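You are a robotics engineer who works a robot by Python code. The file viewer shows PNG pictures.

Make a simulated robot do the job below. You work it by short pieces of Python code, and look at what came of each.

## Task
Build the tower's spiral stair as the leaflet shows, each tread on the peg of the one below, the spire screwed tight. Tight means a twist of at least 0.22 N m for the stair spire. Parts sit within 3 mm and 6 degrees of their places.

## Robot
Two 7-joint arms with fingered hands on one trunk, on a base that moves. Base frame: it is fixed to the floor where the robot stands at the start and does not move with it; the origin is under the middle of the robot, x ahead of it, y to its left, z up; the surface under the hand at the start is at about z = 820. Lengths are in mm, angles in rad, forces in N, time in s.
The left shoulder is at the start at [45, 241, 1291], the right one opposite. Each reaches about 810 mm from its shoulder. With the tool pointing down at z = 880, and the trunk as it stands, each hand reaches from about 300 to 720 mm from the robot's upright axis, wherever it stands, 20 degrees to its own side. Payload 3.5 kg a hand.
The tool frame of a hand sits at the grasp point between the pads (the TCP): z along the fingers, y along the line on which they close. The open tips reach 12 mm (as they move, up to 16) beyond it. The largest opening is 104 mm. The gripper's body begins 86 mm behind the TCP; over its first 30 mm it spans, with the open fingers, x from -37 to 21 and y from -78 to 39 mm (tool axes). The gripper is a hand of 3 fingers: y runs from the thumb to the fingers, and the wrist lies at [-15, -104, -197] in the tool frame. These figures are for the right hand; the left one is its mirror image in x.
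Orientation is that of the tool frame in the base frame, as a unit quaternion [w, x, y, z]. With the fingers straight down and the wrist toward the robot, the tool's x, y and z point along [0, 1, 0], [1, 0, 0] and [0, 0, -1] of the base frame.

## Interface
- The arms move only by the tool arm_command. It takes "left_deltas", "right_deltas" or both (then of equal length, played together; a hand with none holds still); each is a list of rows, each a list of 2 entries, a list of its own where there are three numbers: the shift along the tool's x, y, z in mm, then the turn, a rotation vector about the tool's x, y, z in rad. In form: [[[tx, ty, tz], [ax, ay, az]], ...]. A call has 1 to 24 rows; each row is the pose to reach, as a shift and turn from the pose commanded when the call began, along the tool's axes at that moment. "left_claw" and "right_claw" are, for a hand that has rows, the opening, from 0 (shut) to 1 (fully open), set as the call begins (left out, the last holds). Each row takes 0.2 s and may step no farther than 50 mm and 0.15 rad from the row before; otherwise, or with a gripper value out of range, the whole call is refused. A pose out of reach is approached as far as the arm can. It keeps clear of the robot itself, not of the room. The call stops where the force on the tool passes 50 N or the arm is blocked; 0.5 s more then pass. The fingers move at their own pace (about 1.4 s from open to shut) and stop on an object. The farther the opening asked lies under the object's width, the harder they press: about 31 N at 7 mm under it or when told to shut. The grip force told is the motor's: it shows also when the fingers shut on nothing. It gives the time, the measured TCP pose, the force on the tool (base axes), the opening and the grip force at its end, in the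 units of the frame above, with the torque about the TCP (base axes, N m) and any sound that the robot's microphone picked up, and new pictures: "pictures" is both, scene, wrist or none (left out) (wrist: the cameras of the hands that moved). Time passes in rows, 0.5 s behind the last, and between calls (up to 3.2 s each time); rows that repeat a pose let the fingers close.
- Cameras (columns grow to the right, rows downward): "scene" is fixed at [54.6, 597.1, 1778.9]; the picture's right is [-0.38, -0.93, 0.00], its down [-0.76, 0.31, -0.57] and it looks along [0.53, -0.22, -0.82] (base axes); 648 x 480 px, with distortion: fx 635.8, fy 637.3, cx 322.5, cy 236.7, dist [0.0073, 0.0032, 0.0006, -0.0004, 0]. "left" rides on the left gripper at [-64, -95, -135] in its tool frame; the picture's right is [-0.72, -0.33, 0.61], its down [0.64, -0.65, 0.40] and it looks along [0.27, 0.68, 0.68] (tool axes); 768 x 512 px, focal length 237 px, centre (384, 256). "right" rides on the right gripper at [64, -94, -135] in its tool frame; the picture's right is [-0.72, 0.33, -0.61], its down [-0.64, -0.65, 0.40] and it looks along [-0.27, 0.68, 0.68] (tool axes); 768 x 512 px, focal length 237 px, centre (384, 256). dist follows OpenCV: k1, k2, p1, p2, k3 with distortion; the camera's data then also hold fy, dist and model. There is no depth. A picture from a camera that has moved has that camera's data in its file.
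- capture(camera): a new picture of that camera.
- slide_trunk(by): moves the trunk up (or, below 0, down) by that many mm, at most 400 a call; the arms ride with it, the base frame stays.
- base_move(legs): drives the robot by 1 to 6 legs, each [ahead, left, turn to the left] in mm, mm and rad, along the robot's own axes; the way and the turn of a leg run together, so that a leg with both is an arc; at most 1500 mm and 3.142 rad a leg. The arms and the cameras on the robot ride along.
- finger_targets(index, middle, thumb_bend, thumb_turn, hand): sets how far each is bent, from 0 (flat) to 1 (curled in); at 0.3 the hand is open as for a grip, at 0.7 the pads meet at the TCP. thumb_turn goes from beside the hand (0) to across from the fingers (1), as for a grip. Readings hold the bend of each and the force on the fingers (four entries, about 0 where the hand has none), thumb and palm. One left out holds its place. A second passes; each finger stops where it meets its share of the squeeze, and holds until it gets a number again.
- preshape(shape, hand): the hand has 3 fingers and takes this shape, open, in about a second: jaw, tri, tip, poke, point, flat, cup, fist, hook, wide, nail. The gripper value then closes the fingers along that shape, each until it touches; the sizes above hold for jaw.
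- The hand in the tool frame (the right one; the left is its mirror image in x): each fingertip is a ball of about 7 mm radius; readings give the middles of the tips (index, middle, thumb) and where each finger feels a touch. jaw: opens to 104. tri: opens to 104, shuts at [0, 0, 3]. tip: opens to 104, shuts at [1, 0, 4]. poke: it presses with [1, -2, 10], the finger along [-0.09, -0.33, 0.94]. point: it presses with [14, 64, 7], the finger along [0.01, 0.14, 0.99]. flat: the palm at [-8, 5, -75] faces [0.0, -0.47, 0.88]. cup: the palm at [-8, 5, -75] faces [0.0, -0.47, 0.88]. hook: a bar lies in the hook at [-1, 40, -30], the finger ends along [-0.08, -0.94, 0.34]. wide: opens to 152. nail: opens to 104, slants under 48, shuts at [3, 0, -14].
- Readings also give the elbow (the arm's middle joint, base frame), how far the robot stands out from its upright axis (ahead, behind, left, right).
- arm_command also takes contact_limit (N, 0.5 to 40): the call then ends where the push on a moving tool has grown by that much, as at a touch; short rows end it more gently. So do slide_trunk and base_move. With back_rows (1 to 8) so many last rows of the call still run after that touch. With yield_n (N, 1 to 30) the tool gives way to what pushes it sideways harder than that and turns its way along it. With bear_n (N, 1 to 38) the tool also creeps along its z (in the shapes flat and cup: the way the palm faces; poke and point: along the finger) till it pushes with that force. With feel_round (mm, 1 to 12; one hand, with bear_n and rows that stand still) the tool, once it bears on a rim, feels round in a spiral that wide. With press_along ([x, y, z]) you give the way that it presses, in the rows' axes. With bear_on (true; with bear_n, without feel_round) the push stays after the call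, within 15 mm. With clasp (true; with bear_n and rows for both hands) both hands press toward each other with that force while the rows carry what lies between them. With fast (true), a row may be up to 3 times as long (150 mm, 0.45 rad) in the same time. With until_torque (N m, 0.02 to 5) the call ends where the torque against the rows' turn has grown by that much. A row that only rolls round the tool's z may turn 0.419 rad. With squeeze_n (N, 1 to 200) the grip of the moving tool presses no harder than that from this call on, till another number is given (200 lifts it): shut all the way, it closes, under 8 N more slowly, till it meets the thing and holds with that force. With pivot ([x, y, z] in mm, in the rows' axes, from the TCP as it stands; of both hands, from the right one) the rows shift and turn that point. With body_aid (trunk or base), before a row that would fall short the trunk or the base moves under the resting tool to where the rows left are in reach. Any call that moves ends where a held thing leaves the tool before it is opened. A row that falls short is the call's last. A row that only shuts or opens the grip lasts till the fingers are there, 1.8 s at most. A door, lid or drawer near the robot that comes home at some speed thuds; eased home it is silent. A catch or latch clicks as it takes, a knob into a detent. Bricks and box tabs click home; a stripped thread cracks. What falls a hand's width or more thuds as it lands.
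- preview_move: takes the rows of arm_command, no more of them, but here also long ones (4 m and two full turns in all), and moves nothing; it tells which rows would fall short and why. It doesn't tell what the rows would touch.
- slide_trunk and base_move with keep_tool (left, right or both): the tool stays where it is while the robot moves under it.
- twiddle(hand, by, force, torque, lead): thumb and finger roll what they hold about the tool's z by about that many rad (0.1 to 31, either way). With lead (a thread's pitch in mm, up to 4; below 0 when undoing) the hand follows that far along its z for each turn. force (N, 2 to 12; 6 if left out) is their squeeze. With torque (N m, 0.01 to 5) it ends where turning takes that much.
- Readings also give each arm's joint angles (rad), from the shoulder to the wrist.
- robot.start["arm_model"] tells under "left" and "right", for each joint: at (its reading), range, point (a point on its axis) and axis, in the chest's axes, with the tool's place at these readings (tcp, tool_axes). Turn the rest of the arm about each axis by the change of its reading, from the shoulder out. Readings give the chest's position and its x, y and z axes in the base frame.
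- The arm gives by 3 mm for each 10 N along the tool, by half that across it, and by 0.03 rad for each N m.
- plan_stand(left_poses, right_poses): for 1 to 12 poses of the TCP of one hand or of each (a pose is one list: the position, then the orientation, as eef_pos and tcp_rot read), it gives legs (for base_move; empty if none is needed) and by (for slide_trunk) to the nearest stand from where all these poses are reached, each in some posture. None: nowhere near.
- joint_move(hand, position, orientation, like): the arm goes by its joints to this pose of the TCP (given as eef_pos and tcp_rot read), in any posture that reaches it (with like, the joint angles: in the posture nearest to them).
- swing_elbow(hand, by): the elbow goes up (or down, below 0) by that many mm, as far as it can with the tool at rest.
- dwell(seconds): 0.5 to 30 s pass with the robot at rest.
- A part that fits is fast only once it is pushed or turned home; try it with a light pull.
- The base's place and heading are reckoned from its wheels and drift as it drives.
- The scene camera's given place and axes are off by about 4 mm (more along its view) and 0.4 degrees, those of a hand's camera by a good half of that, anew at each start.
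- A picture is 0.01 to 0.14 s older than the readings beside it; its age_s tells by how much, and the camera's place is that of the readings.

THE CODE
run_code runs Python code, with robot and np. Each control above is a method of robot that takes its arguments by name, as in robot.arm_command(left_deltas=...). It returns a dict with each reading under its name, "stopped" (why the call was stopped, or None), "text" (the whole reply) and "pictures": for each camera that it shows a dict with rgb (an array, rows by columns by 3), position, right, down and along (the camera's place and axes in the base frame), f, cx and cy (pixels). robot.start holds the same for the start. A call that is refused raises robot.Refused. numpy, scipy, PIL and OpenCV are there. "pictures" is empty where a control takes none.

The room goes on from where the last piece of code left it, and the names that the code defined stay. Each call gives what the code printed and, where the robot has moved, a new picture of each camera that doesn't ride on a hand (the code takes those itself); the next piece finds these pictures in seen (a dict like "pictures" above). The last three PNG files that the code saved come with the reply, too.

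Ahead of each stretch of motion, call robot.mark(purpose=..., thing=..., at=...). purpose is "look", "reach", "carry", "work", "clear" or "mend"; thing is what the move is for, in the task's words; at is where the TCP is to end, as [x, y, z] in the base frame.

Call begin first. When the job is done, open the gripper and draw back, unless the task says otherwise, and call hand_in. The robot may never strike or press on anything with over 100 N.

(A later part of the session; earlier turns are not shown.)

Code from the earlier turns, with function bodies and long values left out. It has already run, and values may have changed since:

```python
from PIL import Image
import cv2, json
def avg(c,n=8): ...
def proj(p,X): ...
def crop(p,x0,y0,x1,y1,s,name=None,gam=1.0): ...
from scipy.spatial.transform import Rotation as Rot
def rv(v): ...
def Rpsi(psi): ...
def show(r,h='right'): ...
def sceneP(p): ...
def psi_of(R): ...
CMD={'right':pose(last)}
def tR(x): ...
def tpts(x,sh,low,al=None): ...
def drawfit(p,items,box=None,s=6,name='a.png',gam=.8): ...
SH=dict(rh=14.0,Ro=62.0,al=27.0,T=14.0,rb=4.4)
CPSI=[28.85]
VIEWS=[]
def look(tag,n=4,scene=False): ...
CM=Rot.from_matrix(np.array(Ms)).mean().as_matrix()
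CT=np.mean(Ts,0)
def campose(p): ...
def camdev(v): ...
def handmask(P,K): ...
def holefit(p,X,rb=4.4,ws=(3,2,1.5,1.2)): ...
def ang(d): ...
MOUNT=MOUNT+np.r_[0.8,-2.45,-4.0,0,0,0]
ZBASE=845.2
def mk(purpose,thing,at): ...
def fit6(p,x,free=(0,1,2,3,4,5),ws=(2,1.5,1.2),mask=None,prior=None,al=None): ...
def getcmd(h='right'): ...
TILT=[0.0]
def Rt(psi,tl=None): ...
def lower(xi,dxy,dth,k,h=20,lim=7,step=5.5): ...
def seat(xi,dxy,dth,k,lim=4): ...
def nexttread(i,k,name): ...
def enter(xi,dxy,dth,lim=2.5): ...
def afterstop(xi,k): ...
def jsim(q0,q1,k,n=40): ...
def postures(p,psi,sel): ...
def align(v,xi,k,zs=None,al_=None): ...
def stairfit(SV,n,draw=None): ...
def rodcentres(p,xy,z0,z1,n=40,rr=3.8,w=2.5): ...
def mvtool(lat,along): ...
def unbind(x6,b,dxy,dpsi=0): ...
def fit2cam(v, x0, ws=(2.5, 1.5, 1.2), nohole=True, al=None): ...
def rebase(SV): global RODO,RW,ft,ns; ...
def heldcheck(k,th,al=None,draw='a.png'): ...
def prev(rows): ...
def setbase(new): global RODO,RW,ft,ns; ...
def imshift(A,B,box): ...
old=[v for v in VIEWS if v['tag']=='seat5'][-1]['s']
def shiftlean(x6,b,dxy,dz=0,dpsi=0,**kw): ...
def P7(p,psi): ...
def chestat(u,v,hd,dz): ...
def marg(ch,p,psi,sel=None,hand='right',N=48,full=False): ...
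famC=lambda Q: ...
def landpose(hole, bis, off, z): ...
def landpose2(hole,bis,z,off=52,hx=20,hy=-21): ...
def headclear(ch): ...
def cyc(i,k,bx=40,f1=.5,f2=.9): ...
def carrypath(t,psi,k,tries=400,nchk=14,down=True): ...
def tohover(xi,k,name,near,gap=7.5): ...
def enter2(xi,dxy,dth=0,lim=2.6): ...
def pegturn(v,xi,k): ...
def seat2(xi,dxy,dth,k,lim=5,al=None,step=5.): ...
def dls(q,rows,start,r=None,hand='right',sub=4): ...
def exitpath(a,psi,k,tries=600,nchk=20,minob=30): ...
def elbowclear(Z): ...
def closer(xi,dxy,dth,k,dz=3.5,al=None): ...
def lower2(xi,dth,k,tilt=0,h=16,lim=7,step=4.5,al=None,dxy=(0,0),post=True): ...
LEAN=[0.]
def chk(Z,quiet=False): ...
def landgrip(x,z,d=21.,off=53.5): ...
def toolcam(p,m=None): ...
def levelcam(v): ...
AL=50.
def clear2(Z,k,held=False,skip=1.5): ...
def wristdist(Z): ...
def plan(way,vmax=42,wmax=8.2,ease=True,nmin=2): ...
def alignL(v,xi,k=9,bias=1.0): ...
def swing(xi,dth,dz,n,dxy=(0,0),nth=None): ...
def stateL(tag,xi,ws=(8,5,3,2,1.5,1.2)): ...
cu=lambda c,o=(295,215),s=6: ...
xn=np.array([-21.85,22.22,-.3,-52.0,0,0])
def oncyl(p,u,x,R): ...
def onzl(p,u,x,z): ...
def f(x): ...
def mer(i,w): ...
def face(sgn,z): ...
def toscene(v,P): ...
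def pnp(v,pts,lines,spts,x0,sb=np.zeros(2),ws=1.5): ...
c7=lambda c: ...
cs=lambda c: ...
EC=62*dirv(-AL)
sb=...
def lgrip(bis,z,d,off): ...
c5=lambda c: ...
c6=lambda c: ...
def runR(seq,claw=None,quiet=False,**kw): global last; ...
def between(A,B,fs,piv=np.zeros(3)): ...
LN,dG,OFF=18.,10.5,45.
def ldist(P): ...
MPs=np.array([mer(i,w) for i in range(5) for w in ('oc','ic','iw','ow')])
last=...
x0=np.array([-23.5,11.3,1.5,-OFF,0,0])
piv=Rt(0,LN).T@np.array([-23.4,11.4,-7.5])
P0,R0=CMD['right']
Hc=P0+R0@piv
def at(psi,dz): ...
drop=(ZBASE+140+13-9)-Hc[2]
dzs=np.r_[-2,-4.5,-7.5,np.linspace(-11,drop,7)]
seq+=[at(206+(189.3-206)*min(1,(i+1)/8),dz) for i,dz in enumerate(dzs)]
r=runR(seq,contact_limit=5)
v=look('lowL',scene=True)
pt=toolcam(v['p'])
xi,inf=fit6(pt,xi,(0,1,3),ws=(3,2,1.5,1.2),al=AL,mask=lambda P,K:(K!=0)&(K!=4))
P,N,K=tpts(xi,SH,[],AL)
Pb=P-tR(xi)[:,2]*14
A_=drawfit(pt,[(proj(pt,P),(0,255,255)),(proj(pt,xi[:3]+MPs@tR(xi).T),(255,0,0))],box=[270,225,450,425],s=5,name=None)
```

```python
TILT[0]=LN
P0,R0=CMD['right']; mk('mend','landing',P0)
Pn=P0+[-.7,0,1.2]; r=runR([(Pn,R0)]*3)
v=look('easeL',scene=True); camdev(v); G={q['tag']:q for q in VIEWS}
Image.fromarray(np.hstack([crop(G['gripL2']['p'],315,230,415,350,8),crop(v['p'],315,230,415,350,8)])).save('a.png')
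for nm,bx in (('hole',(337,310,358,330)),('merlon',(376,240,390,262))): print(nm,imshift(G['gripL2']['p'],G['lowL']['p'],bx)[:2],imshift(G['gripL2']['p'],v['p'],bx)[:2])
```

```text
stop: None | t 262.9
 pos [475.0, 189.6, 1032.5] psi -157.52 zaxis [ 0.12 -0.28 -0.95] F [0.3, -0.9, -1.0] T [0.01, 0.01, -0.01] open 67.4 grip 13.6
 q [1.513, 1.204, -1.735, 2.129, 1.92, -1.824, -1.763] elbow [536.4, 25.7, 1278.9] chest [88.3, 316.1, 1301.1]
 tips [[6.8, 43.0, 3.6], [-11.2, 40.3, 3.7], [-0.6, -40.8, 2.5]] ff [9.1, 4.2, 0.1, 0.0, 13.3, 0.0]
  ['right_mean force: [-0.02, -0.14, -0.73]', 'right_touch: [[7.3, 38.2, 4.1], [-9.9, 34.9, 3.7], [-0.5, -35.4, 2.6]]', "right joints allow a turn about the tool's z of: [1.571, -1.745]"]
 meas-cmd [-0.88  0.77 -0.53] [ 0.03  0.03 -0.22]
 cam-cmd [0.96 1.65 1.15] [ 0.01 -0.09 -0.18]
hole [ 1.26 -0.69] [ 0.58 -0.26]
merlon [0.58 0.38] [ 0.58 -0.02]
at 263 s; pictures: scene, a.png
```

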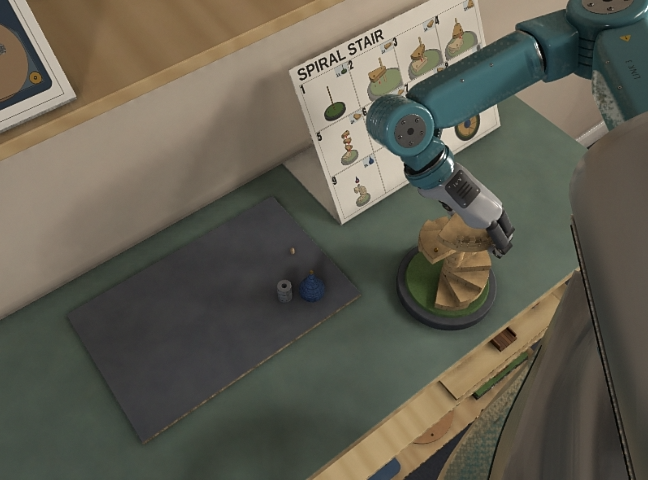

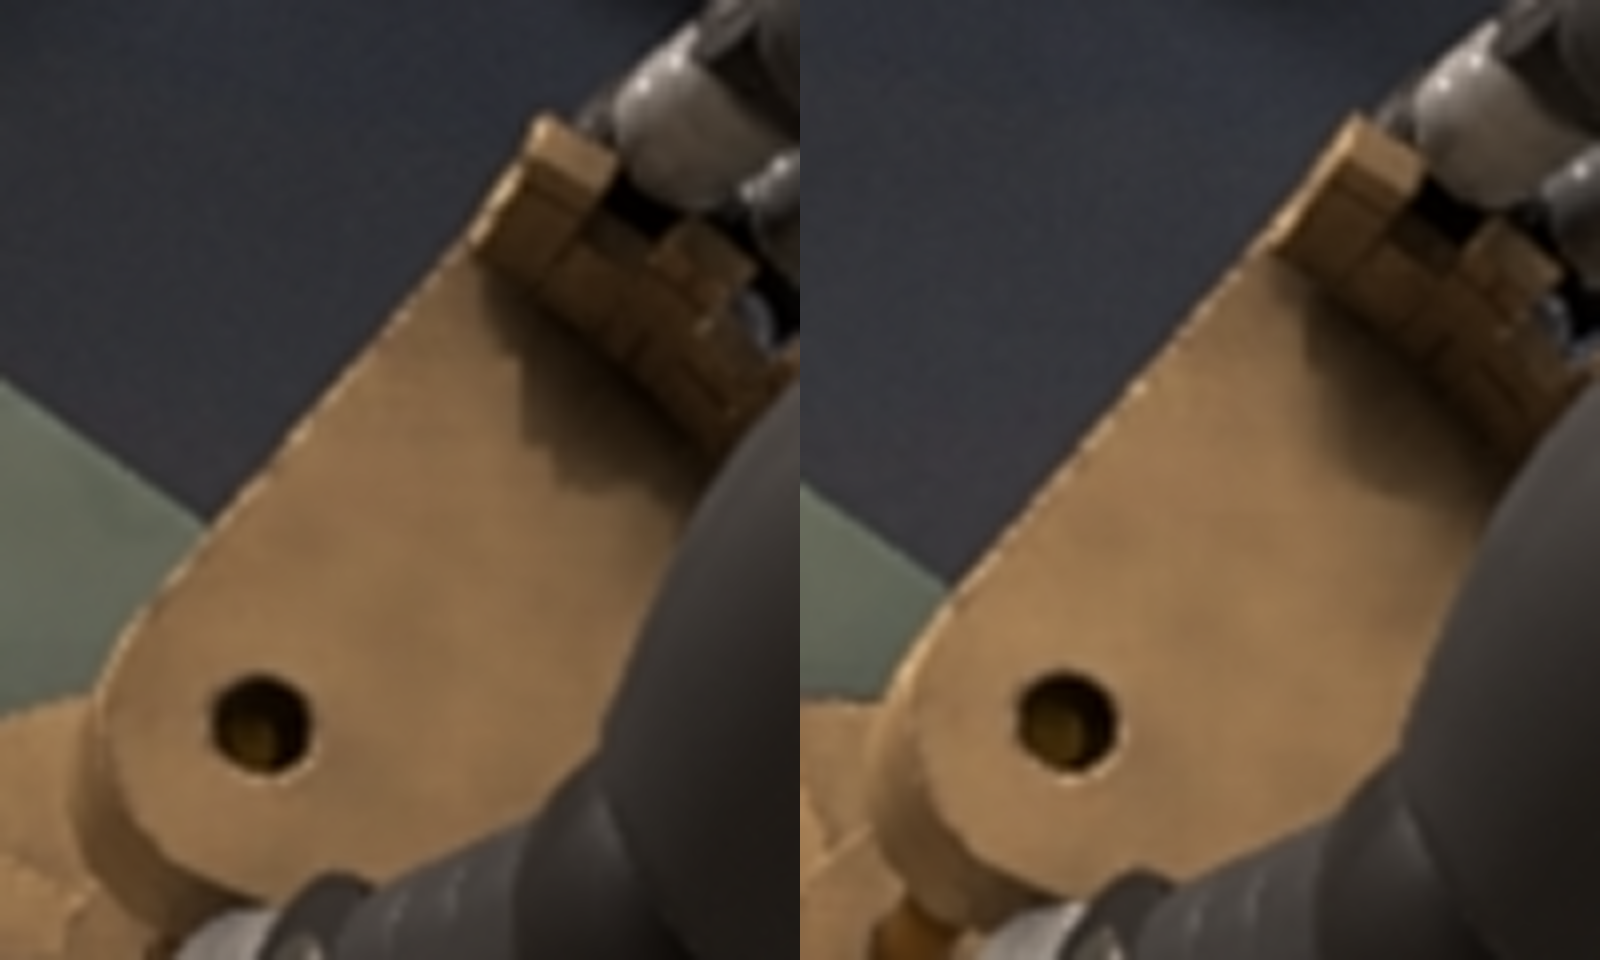

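```python
p8=avg('right',12); pt=toolcam(p8)
Hh,rb_,e=holefit(pt,[-23.2,11.3,1.6],ws=(2,1.5,1.2)); print(Hh,rb_,e)
its=[]; tt=np.linspace(0,2*np.pi,40)
circ=lambda c,r: proj(pt,np.array(c)+r*np.stack([np.cos(tt),np.sin(tt),0*tt],1))
box=[336,308,360,332]; s_=36
im=crop(pt,*box,s_,None,.5)
for uv,col in ((circ(Hh,4.4),(0,255,255)),(circ(Hh-[0,0,4.5],3.3),(255,0,0))):
    for u in uv: cv2.circle(im,tuple(np.round((u-box[:2]+.5)*s_-.5).astype(int).tolist()),2,col,-1)
Image.fromarray(im).save('a.png')
print(proj(pt,np.array([Hh,Hh+[1,0,0],Hh+[0,1,0],Hh+[0,0,-1]]))-proj(pt,Hh))
# rod and thread widths from the picture with the eighth tread held
w_=G['low7b']['p']; crop(w_,375,222,410,257,25,'b.png');
pl7=dict(w_); LEAN[0]=0; p7=toolcam(w_); LEAN[0]=LN
Ch=rodcentres(p7,[-2,34],40,59,w=3)
```

```text
[-23.11  11.18   1.6 ] 4.359505690579832 0.05188767096846109
[[ 0.    0.  ]
 [ 0.64 -1.23]
 [-1.3  -0.7 ]
 [-0.37  0.57]]
at 263 s; pictures: a.png, b.png
```

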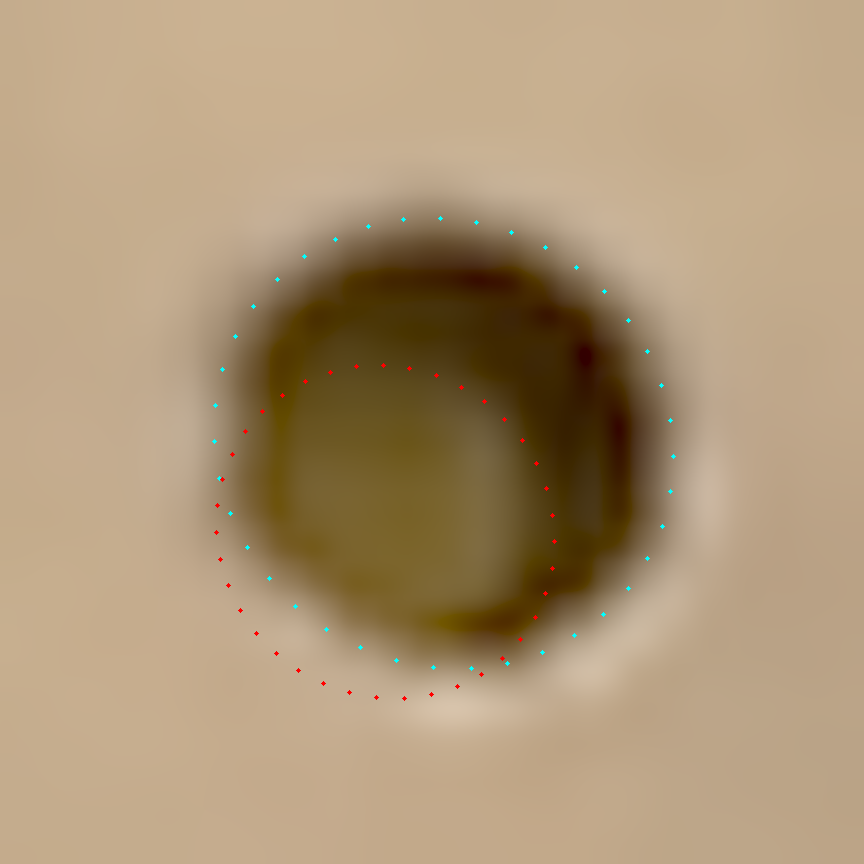

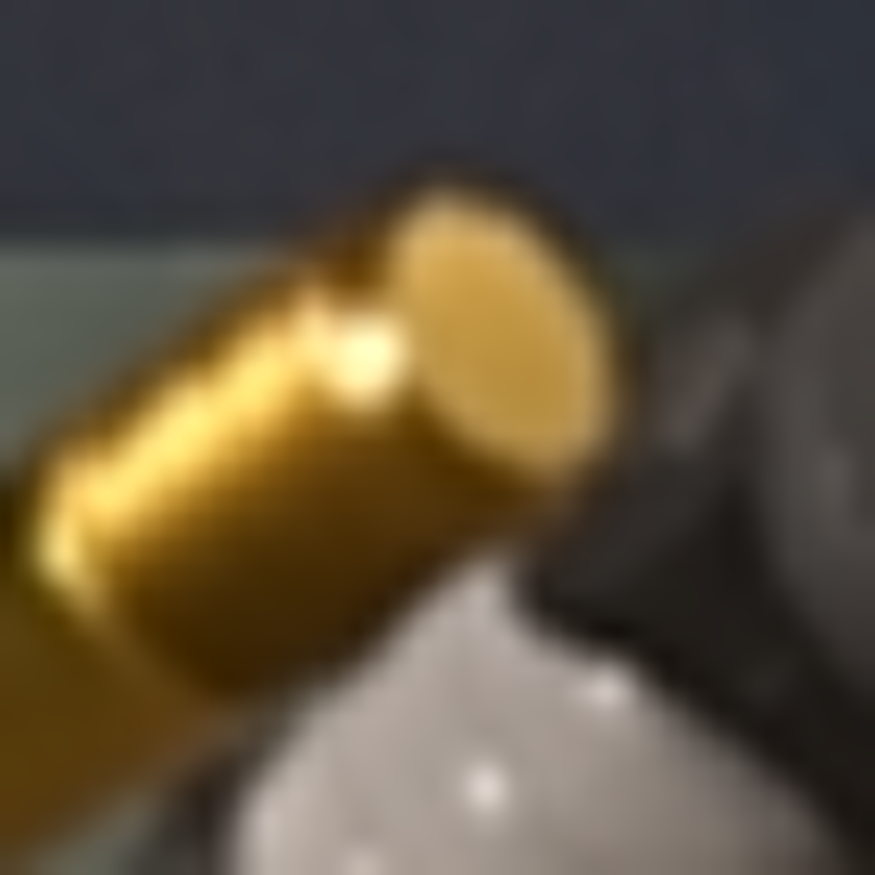

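```python
piv=Rt(0,LN).T@np.array([-23.1,11.2,-7.5]); P0,R0=CMD['right']; Hc=P0+R0@piv+[-.45,-.3,0]; ps0=CPSI[0]; print('pivot',Hc,ps0)
drop=(ZBASE+140+13-9)-Hc[2]
seq=[at(ps0,dz) for dz in (-.3,-1.2,-2.4,-3.8,-5.5,-8)]
dzs=np.linspace(-11,drop,7); seq+=[at(ps0+(189.3-ps0)*min(1,(i+1)/6),dz) for i,dz in enumerate(dzs)]
mk('carry','landing',np.r_[at(189.3,0)[0][:2],984])
r=runR(seq,contact_limit=4.5)
v=look('lowL',scene=True); camdev(v); pt=toolcam(v['p'])
Image.fromarray(np.hstack([crop(v['p'],270,225,450,425,5),crop(v['s'],405,170,525,337,6,None,.8)[:1000]])).save('a.png')
```

```text
pivot [ 501.09  187.12 1025.61] 202.70383310124043
stop: stopped in row 5 (right hand): the force on the tool changed by as much as was asked; the commanded pose now lies on the row's line, as far along as the tool got | t 264.4
 pos [474.8, 188.5, 1032.4] psi -157.48 zaxis [ 0.12 -0.28 -0.95] F [0.4, 0.0, 1.7] T [0.02, -0.08, -0.05] open 67.3 grip 13.7
 q [1.51, 1.204, -1.733, 2.131, 1.916, -1.822, -1.759] elbow [535.9, 26.4, 1280.8] chest [88.0, 316.3, 1301.1]
 tips [[6.8, 43.0, 3.6], [-11.2, 40.3, 3.7], [-0.6, -40.8, 2.5]] ff [9.3, 4.0, 0.1, 0.0, 13.4, 0.1]
  ['right_touch: [[6.0, 38.9, 4.3], [-8.9, 34.9, 4.3], [1.3, -35.8, 1.9]]', "right joints allow a turn about the tool's z of: [1.571, -1.745]", "stopped in row 5 (right hand): the force on the tool changed by as much as was asked; the commanded pose now lies on the row's line, as far along as the tool got"]
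 sync: moved [-0.9  -6.02 34.88] psi 189.30 -> 202.70 tilt [-16.61  -6.95  -0.  ]
 meas-cmd [-0.78  0.08  0.82] [ 0.16 -0.37 -0.17]
 cam-cmd [1.19 1.65 0.77] [ 0.07 -0.51 -0.25]
at 264 s; pictures: scene, a.png
```

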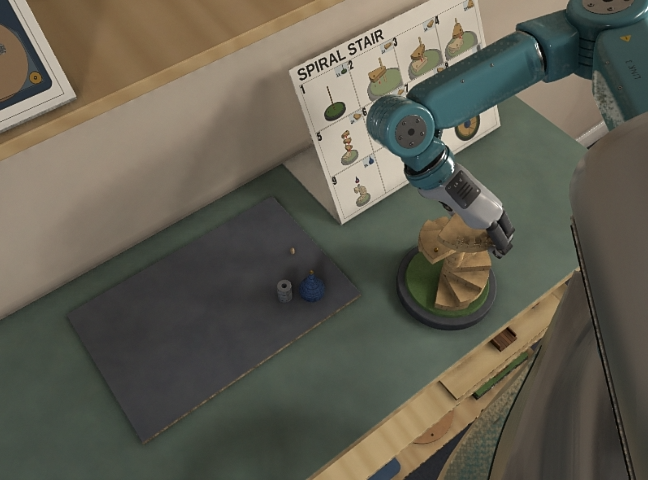

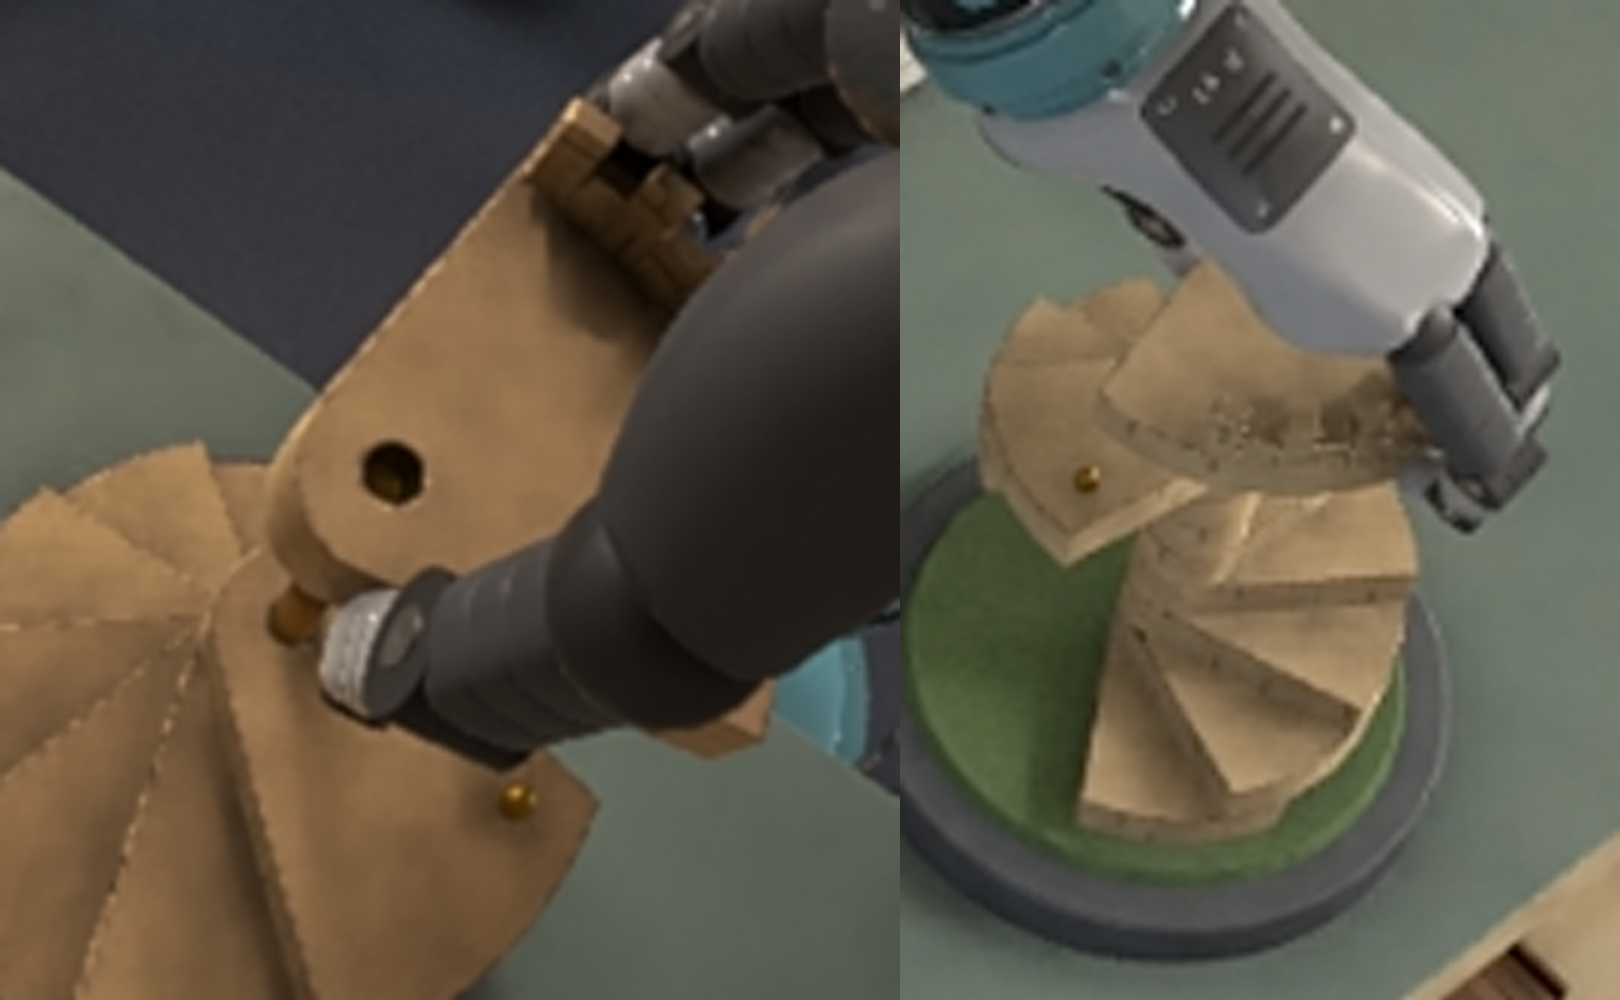

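```python
v=VIEWS[-1]; v['p']=avg('right',12); v['s']=avg('scene',8); pt=toolcam(v['p'])
x0=np.array([-23.0,11.4,2.0,-45.8,0,0]); P,N,K=tpts(x0,SH,[],AL); Pb=P-tR(x0)[:,2]*14
cor=np.array([EC,EC-[0,0,14]])
drawfit(pt,[(proj(pt,P),(0,255,255)),(proj(pt,Pb[K>=2]),(255,255,0)),(proj(pt,x0[:3]+np.vstack([MPs[:8],cor])@tR(x0).T),(255,0,0))],box=[315,235,435,385],s=8)
S_=sceneP(v['s']); f_=lambda Q: proj(S_,np.array([toscene(v,q) for q in Q]))+sb
drawfit(S_,[(f_(P[K<=2]),(0,255,255)),(f_(Pb[K==0]),(255,255,0)),(f_(x0[:3]+np.vstack([MPs,cor])@tR(x0).T),(255,0,0))],box=[425,200,515,265],s=13,name='b.png');
```

```text
at 264 s; pictures: a.png, b.png
```

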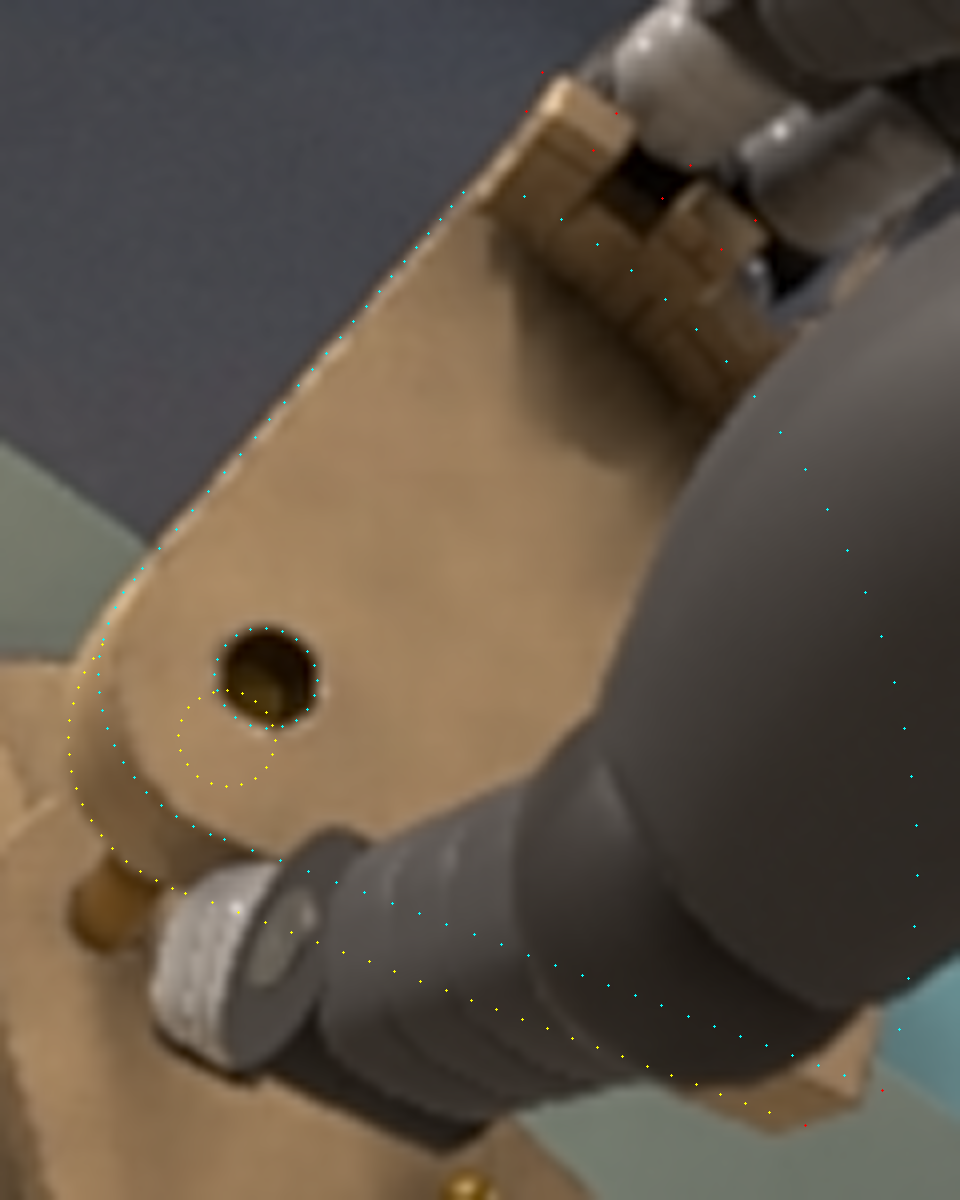

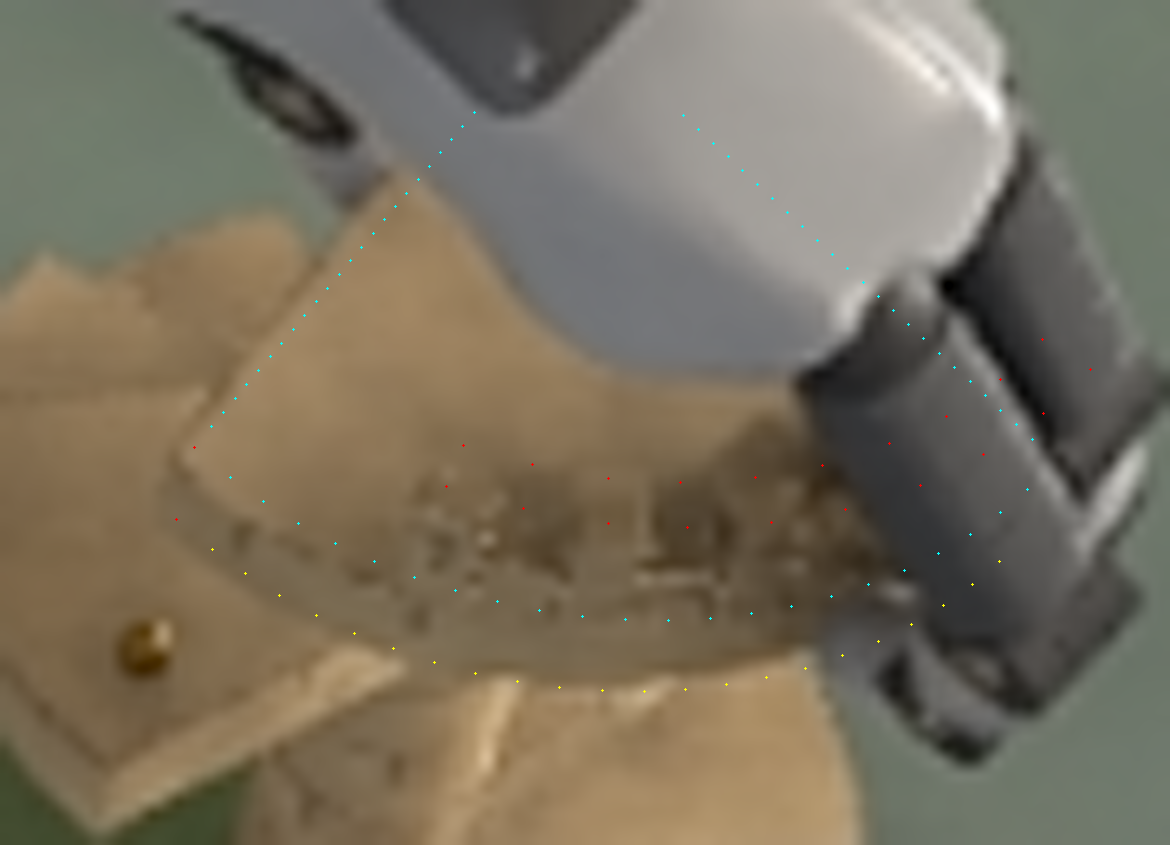

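```python
c8=lambda c: cu(c,(315,235),8); c13=lambda c: cu(c,(425,200),13)
pts=[(np.zeros(3),c8((268,677)))]*3+[(EC,c8((858,1101))),(EC-[0,0,14],c8((776,1133)))]*2
for i,cs_ in enumerate([[(563,75),(543,113),(613,157),(636,122)],[(703,180),(675,215),(740,268),(768,238)]]):
    pts+=[(mer(i,w),c8(c)) for w,c in zip(('oc','ic','iw','ow'),cs_)]
lines=[(face(-1,0),[c8(c) for c in ((810,1075),(250,853))]),(face(-1,-14),[c8(c) for c in ((660,1083),)])]
spts=[(EC,c13((180,452))),(EC-[0,0,14],c13((160,522)))]
xa=pnp(v,pts,lines,[],x0); xd=pnp(v,pts,lines,spts,xa,sb)
# the same on the hover picture
LEAN[0]=8
ch=lambda c: cu(c,(235,225),5); vh=G['hovL']; pl_,T_=levelcam(vh)
pts=[(np.zeros(3),ch((505,424)))]*3+[(EC,ch((833,740))),(EC-[0,0,14],ch((778,753)))]*2
for i,cs_ in enumerate([[(527,163),(508,188),(553,228),(575,203)],[(620,253),(598,278),(637,318),(660,296)]]):
    pts+=[(mer(i,w),cu(c)) for w,c in zip(('oc','ic','iw','ow'),cs_)]
xh=pnp(G['nearL'],pts,[],[],xn)
LEAN[0]=LN
Rz=rv([0,0,np.radians(CPSI[0])]); print('world normal',Rz@tR(xa)[:,2],Rz@tR(xd)[:,2],'hand normal by camera',campose(v['p'])[1]@Rt(0,LN).T@[0,0,1])
```

```text
[-22.56  11.12   1.41 -46.38   3.01   1.89] rms 0.34 normal [-0.02 -0.06  1.  ] tilt 3.6
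[-22.97  11.35   2.35 -46.53   2.59   2.3 ] rms 0.51 normal [-0.01 -0.06  1.  ] tilt 3.5
[-21.18  21.86  -1.36 -52.03  -0.17  -0.55] rms 0.30 normal [-0.    0.01  1.  ] tilt 0.6
world normal [-0.01  0.06  1.  ] [-0.02  0.06  1.  ] hand normal by camera [-0.01 -0.    1.  ]
at 264 s; pictures: none, as the robot has not moved
```

```python
piv=Rt(0,LN).T@(np.array([-22.8,11.25,1.9])-9*tR(xd)[:,2]); P0,R0=CMD['right']; Hc=P0+R0@piv; ps0=CPSI[0]
nw=np.array([-.012,.070,1]); nw/=np.linalg.norm(nw); ax=np.cross(nw,[0,0,1]); R1=rv(ax/np.linalg.norm(ax)*np.arcsin(np.linalg.norm(ax)))@R0
print('pivot',Hc,'hand rel. upright',np.degrees(Rot.from_matrix(Rpsi(psi_of(R1)).T@R1).as_rotvec()))
def at(psi,dz): R=rv([0,0,np.radians(psi-ps0)])@R1; return (Hc+[0,0,dz]-R@piv,R)
drop=(ZBASE+140+13-9)-Hc[2]
seq=between((P0,R0),at(ps0,.6),[.5,1],piv)+[at(ps0,dz) for dz in (-.5,-2,-3.8,-6,-8.5)]
dzs=np.linspace(-11.5,drop,7); seq+=[at(ps0+(189.8-ps0)*min(1,(i+1)/6),dz) for i,dz in enumerate(dzs)]
r=runR(seq,contact_limit=5)
v=look('lowL',scene=True); camdev(v)
Image.fromarray(np.hstack([crop(v['p'],270,225,450,425,5),crop(v['s'],405,170,525,337,6,None,.8)[:1000]])).save('a.png')
```

```text
pivot [ 501.13  186.32 1024.5 ] hand rel. upright [ 0.91 14.05  0.11]
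stop: stopped in row 6 (right hand): the force on the tool changed by as much as was asked; the commanded pose now lies on the row's line, as far along as the tool got | t 266.2
 pos [474.4, 188.8, 1031.5] psi -157.48 zaxis [ 0.11 -0.22 -0.97] F [0.6, 0.7, -1.0] T [0.0, 0.02, -0.02] open 66.2 grip 14.7
 q [1.504, 1.257, -1.714, 2.154, 1.911, -1.789, -1.82] elbow [532.0, 13.3, 1280.4] chest [88.3, 316.2, 1301.0]
 tips [[6.5, 41.4, 4.2], [-11.2, 40.3, 3.7], [-1.0, -41.9, 2.5]] ff [8.9, 4.6, 0.0, 0.0, 13.6, 0.1]
  ['right_touch: [[5.9, 38.3, 4.0], [-8.9, 35.7, 3.8], [0.0, -36.1, 2.5]]', "right joints allow a turn about the tool's z of: [1.745, -1.571]", "stopped in row 6 (right hand): the force on the tool changed by as much as was asked; the commanded pose now lies on the row's line, as far along as the tool got"]
 sync: moved [-0.92 -5.3  34.53] psi 189.77 -> 202.68 tilt [-12.61  -6.26  -0.11]
 meas-cmd [-1.35  0.55  0.25] [-0.07 -0.37 -0.17]
 cam-cmd [ 1.89 -0.53  0.46] [-0.11 -0.31 -0.23]
at 266 s; pictures: scene, a.png
```

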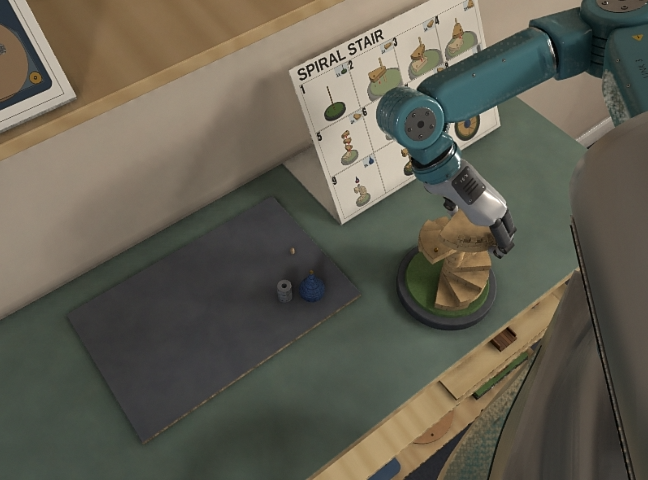

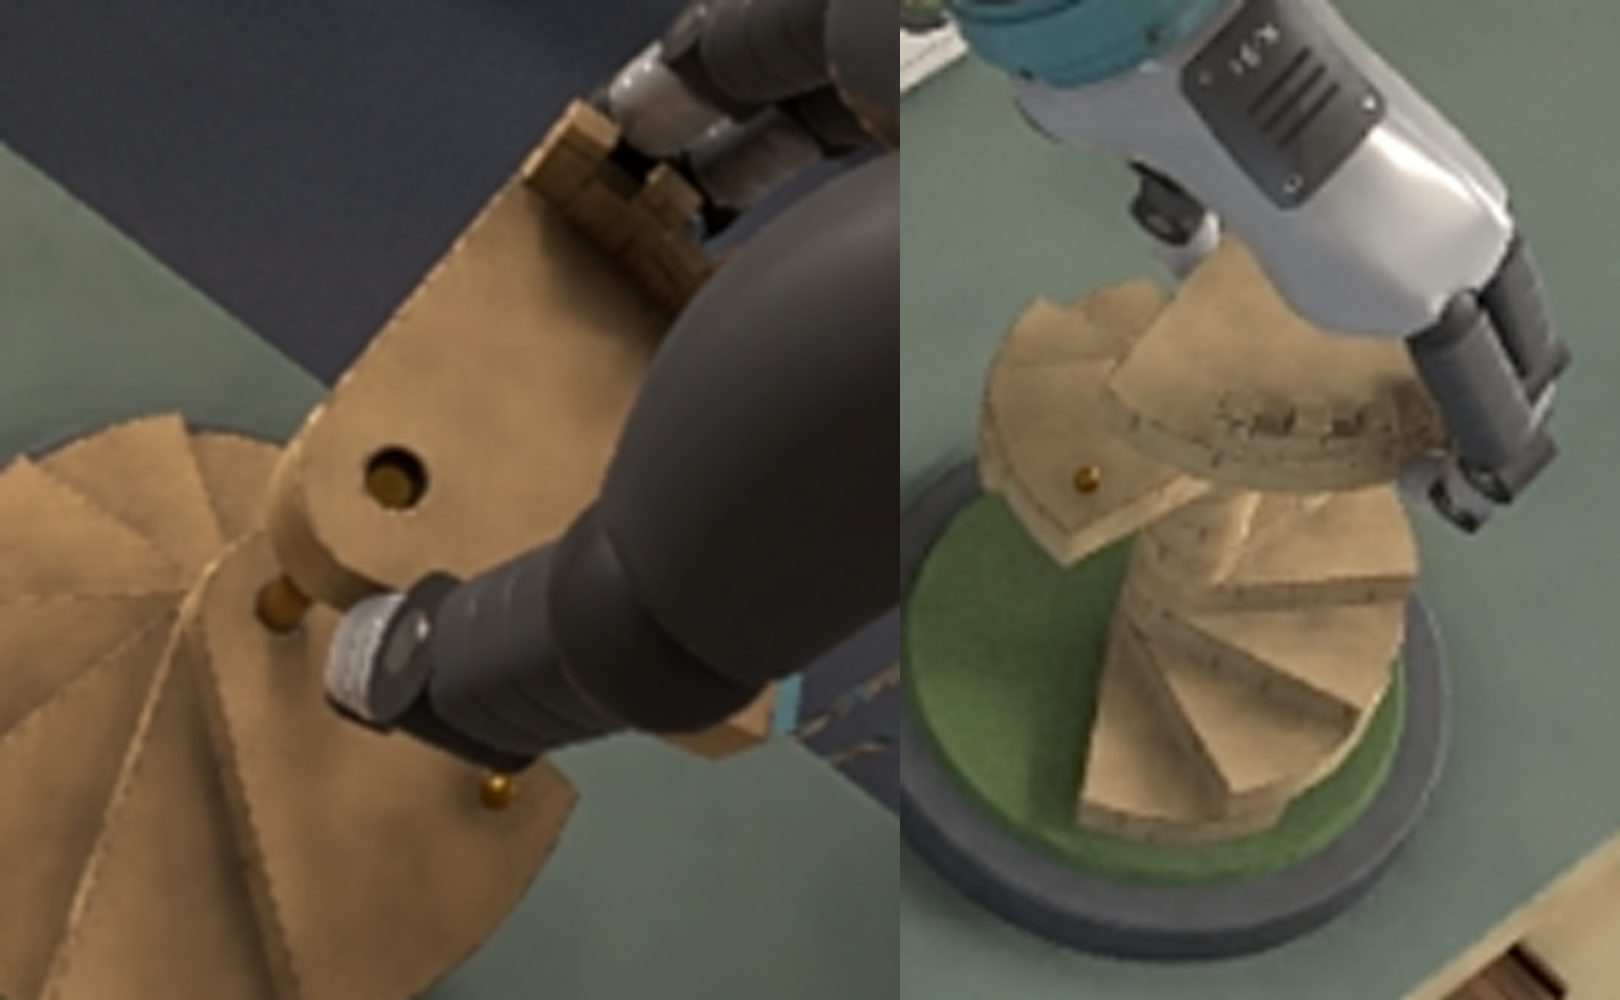

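```python
v=VIEWS[-1]; v['p']=avg('right',12); pt=toolcam(v['p'])
Hh,rb_,e=holefit(pt,[-23.0,11.0,1.3],ws=(2,1.5,1.2)); print(Hh,rb_,e)
box=[337,308,361,332]; s_=36; im=crop(pt,*box,s_,None,.55)
up=Rt(0,LN)@campose(v['p'])[1].T@[0,0,1]; print('world up in this frame',up)
for uv,col in ((circ(Hh,4.4),(0,255,255)),(circ(Hh-up*2,3.0),(255,0,0))):
    for u in uv: cv2.circle(im,tuple(np.round((u-box[:2]+.5)*s_-.5).astype(int).tolist()),2,col,-1)
Image.fromarray(im).save('b.png')
x0=xd.copy(); P,N,K=tpts(x0,SH,[],AL); Pb=P-tR(x0)[:,2]*14
drawfit(pt,[(proj(pt,P),(0,255,255)),(proj(pt,Pb[K>=2]),(255,255,0)),(proj(pt,x0[:3]+np.vstack([MPs[:8],cor])@tR(x0).T),(255,0,0))],box=[315,235,435,385],s=8);
```

```text
[-22.97  10.51   1.3 ] 4.409253065631603 0.07486783902453702
world up in this frame [-0.02 -0.07  1.  ]
at 266 s; pictures: b.png, a.png
```

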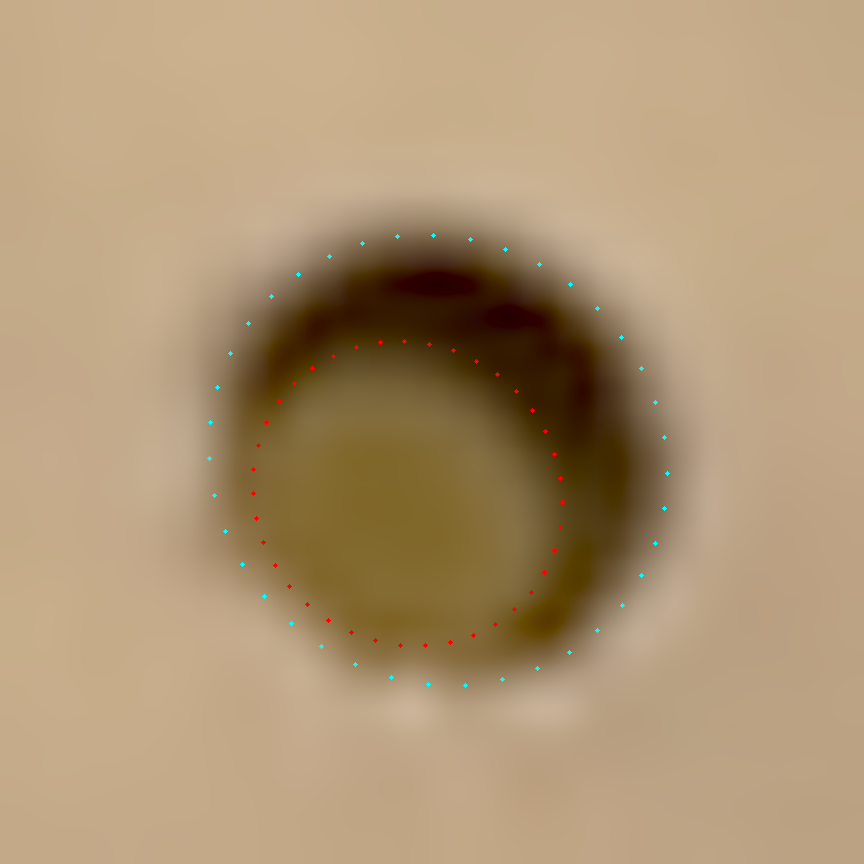

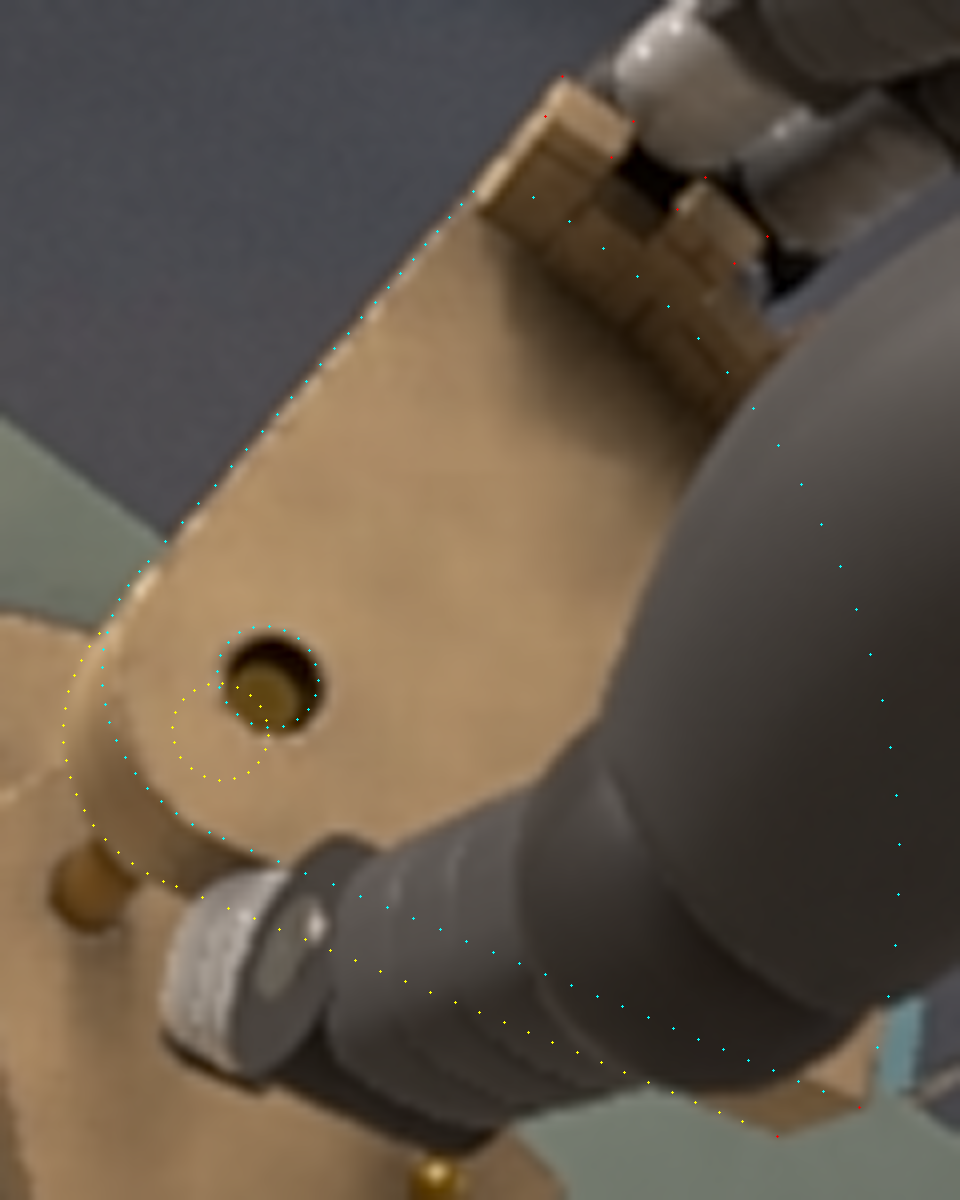

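```python
P0,R1=CMD['right']; piv=Rt(0,LN).T@(np.array([-23.0,10.6,1.3])-7*tR(xd)[:,2]); Hc=P0+R1@piv+[.35,.45,0]; ps0=CPSI[0]
drop=(ZBASE+140+13-7)-Hc[2]; print(Hc,drop)
dzs=np.r_[.2,-.8,-2,-3.4,-5,-7,np.linspace(-10,drop,7)]
seq=[at(ps0+(189.8-ps0)*min(1,i/10),dz) for i,dz in enumerate(dzs)]
r=runR(seq,contact_limit=8)
v=look('lowL',scene=True); camdev(v)
Image.fromarray(np.hstack([crop(v['p'],270,225,450,425,5),crop(v['s'],405,170,525,337,6,None,.8)[:1000]])).save('a.png')
```

```text
[ 501.47  187.81 1025.18] -33.98434710330184
stop: stopped in row 13 (right hand): the force on the tool changed by as much as was asked; the commanded pose now lies on the row's line, as far along as the tool got | t 269.2
 pos [476.5, 194.7, 1007.2] psi -170.10 zaxis [ 0.07 -0.23 -0.97] F [1.4, 0.3, 1.0] T [0.03, -0.03, 0.02] open 66.0 grip 14.3
 q [1.443, 1.276, -1.712, 2.072, 1.923, -1.672, -1.742] elbow [526.9, 5.1, 1275.3] chest [88.1, 316.2, 1301.0]
 tips [[5.0, 41.9, 4.0], [-11.2, 40.3, 3.7], [-1.0, -41.9, 2.5]] ff [8.6, 4.6, 0.0, 0.1, 13.6, 0.0]
  ['right_touch: [[6.2, 38.7, 3.8], [-9.0, 34.9, 4.0], [0.2, -35.9, 2.7]]', "right joints allow a turn about the tool's z of: [1.571, -2.094]", "stopped in row 13 (right hand): the force on the tool changed by as much as was asked; the commanded pose now lies on the row's line, as far along as the tool got"]
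 sync: moved [-0.02 -0.33 10.15] psi 189.80 -> 189.80 tilt [-13.7   -3.29  -0.11]
 meas-cmd [-0.42  0.7  -0.22] [ 0.16 -0.47  0.1 ]
 cam-cmd [1.52 0.32 1.  ] [ 0.09 -0.5   0.1 ]
at 269 s; pictures: scene, a.png
```

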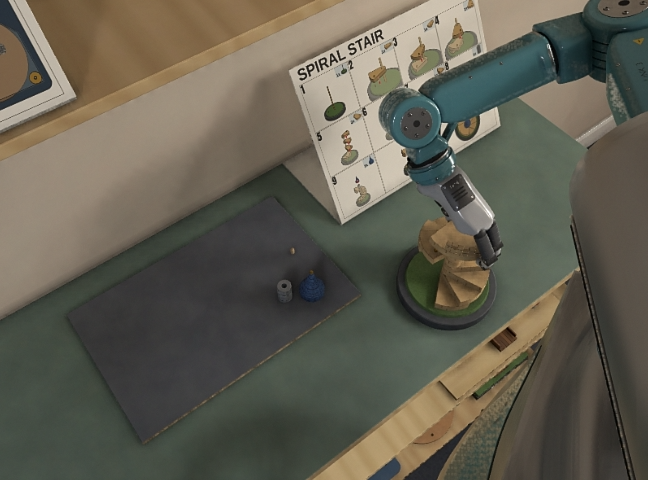

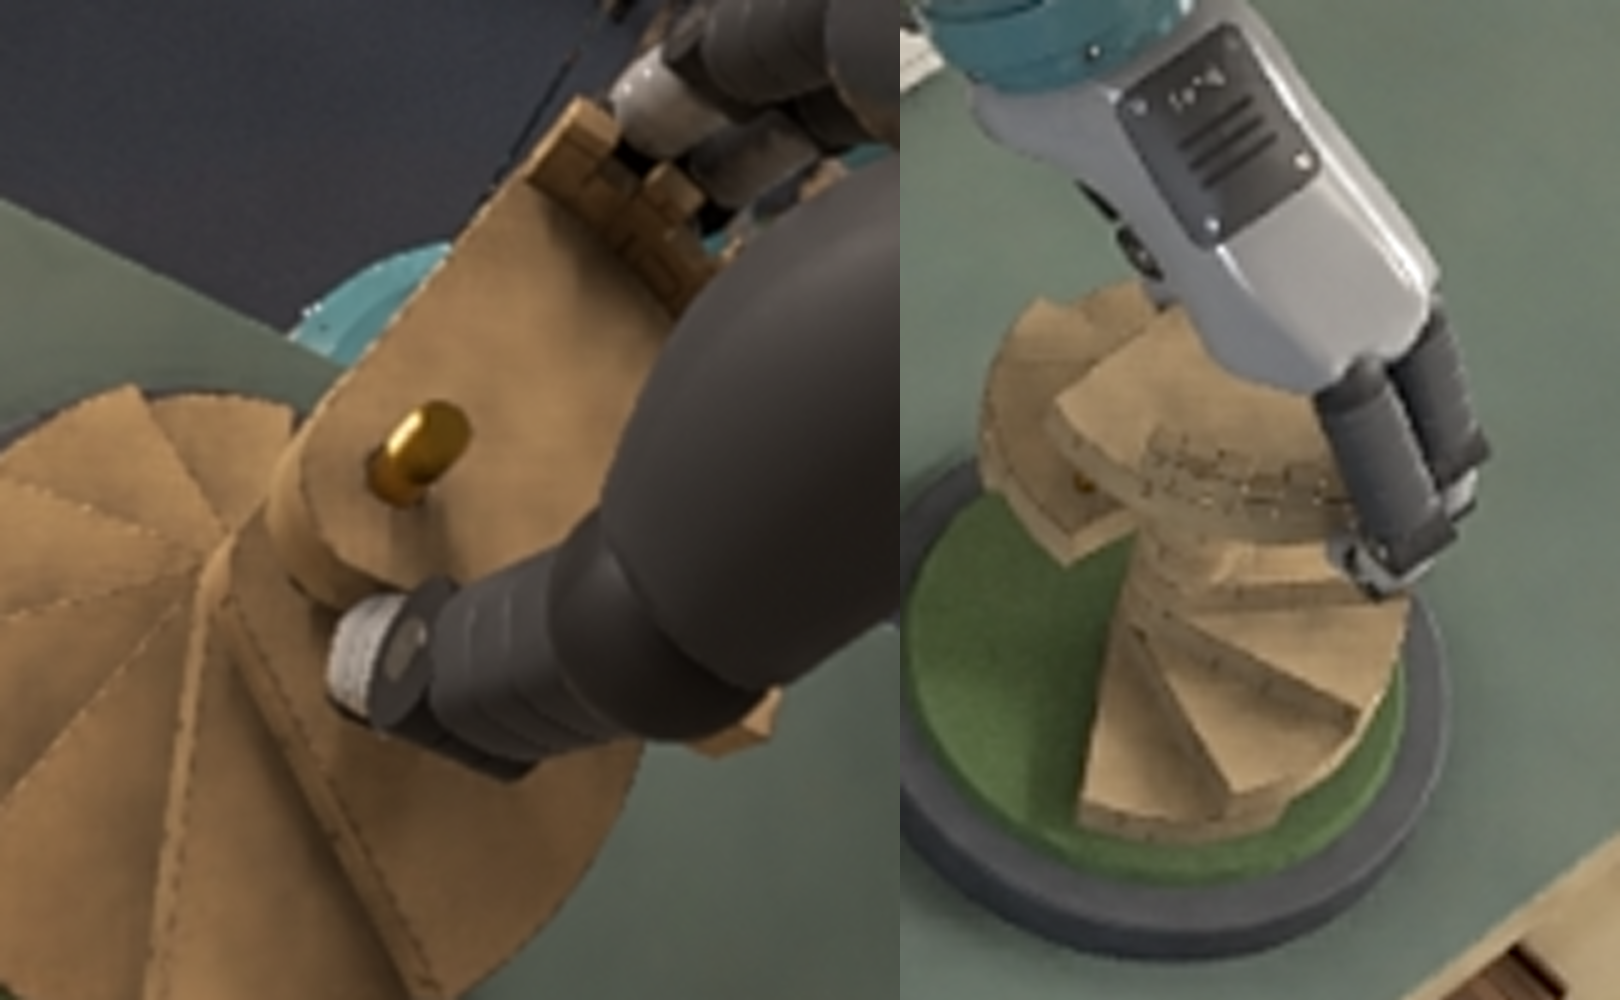

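```python
def worldcam(v,meas=True):
    p0,R0=v['cmd']; R=campose(v['p'])[1] if meas else R0; M=R@rv(MOUNT[3:])@CM; p=v['p']
    return dict(rgb=p['rgb'],position=p0+R@(CT+MOUNT[:3]),right=M[:,0],down=M[:,1],along=M[:,2],f=p['f'],cx=p['cx'],cy=p['cy']),R
v=VIEWS[-1]; v['p']=avg('right',10); v['s']=avg('scene',6); pt=toolcam(v['p'])
x0=xd.copy(); x0[:3]=[-23,10.6,1.3]; P,N,K=tpts(x0,SH,[],AL); Pb=P-tR(x0)[:,2]*14
drawfit(pt,[(proj(pt,P),(0,255,255)),(proj(pt,Pb[K>=2]),(255,255,0)),(proj(pt,x0[:3]+np.vstack([MPs[:8],cor])@tR(x0).T),(255,0,0))],box=[315,235,435,385],s=8)
pw,Rw=worldcam(v)
def vis8(P,K):
    u=proj(pw,P); return ((K==2)|((K==0)&(u[:,1]>376)))&(u[:,1]>335)
xt,inft=fit6(pw,[502.3,187.8,ZBASE+126,84],(0,1,3),ws=(4,3,2,1.5,1.2),mask=vis8); print('ninth tread',xt,inft['med'],inft['n'])
drawfit(pw,[(inft['uv'],(0,255,255)),(inft['e'],(255,0,0))],box=[280,300,440,450],s=6,name='b.png')
A_=Rw@Rt(0,LN).T; print('landing hole',v['cmd'][0]+A_@x0[:3],'bis',ang(A_@tR(x0)[:,0]),'normal',A_@tR(x0)[:,2])
SV=sceneP(v['s']); print('disc',imshift(old,SV,(468,295,498,330)))
```

```text
ninth tread [502.37 187.02 971.2   82.93   0.     0.  ] 0.29828992101409996 49
landing hole [ 501.39  187.45 1008.55] bis 143.3866583524792 normal [-0.02 -0.01  1.  ]
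disc [ 0.01  0.    1.   -1.33]
at 269 s; pictures: a.png, b.png
```

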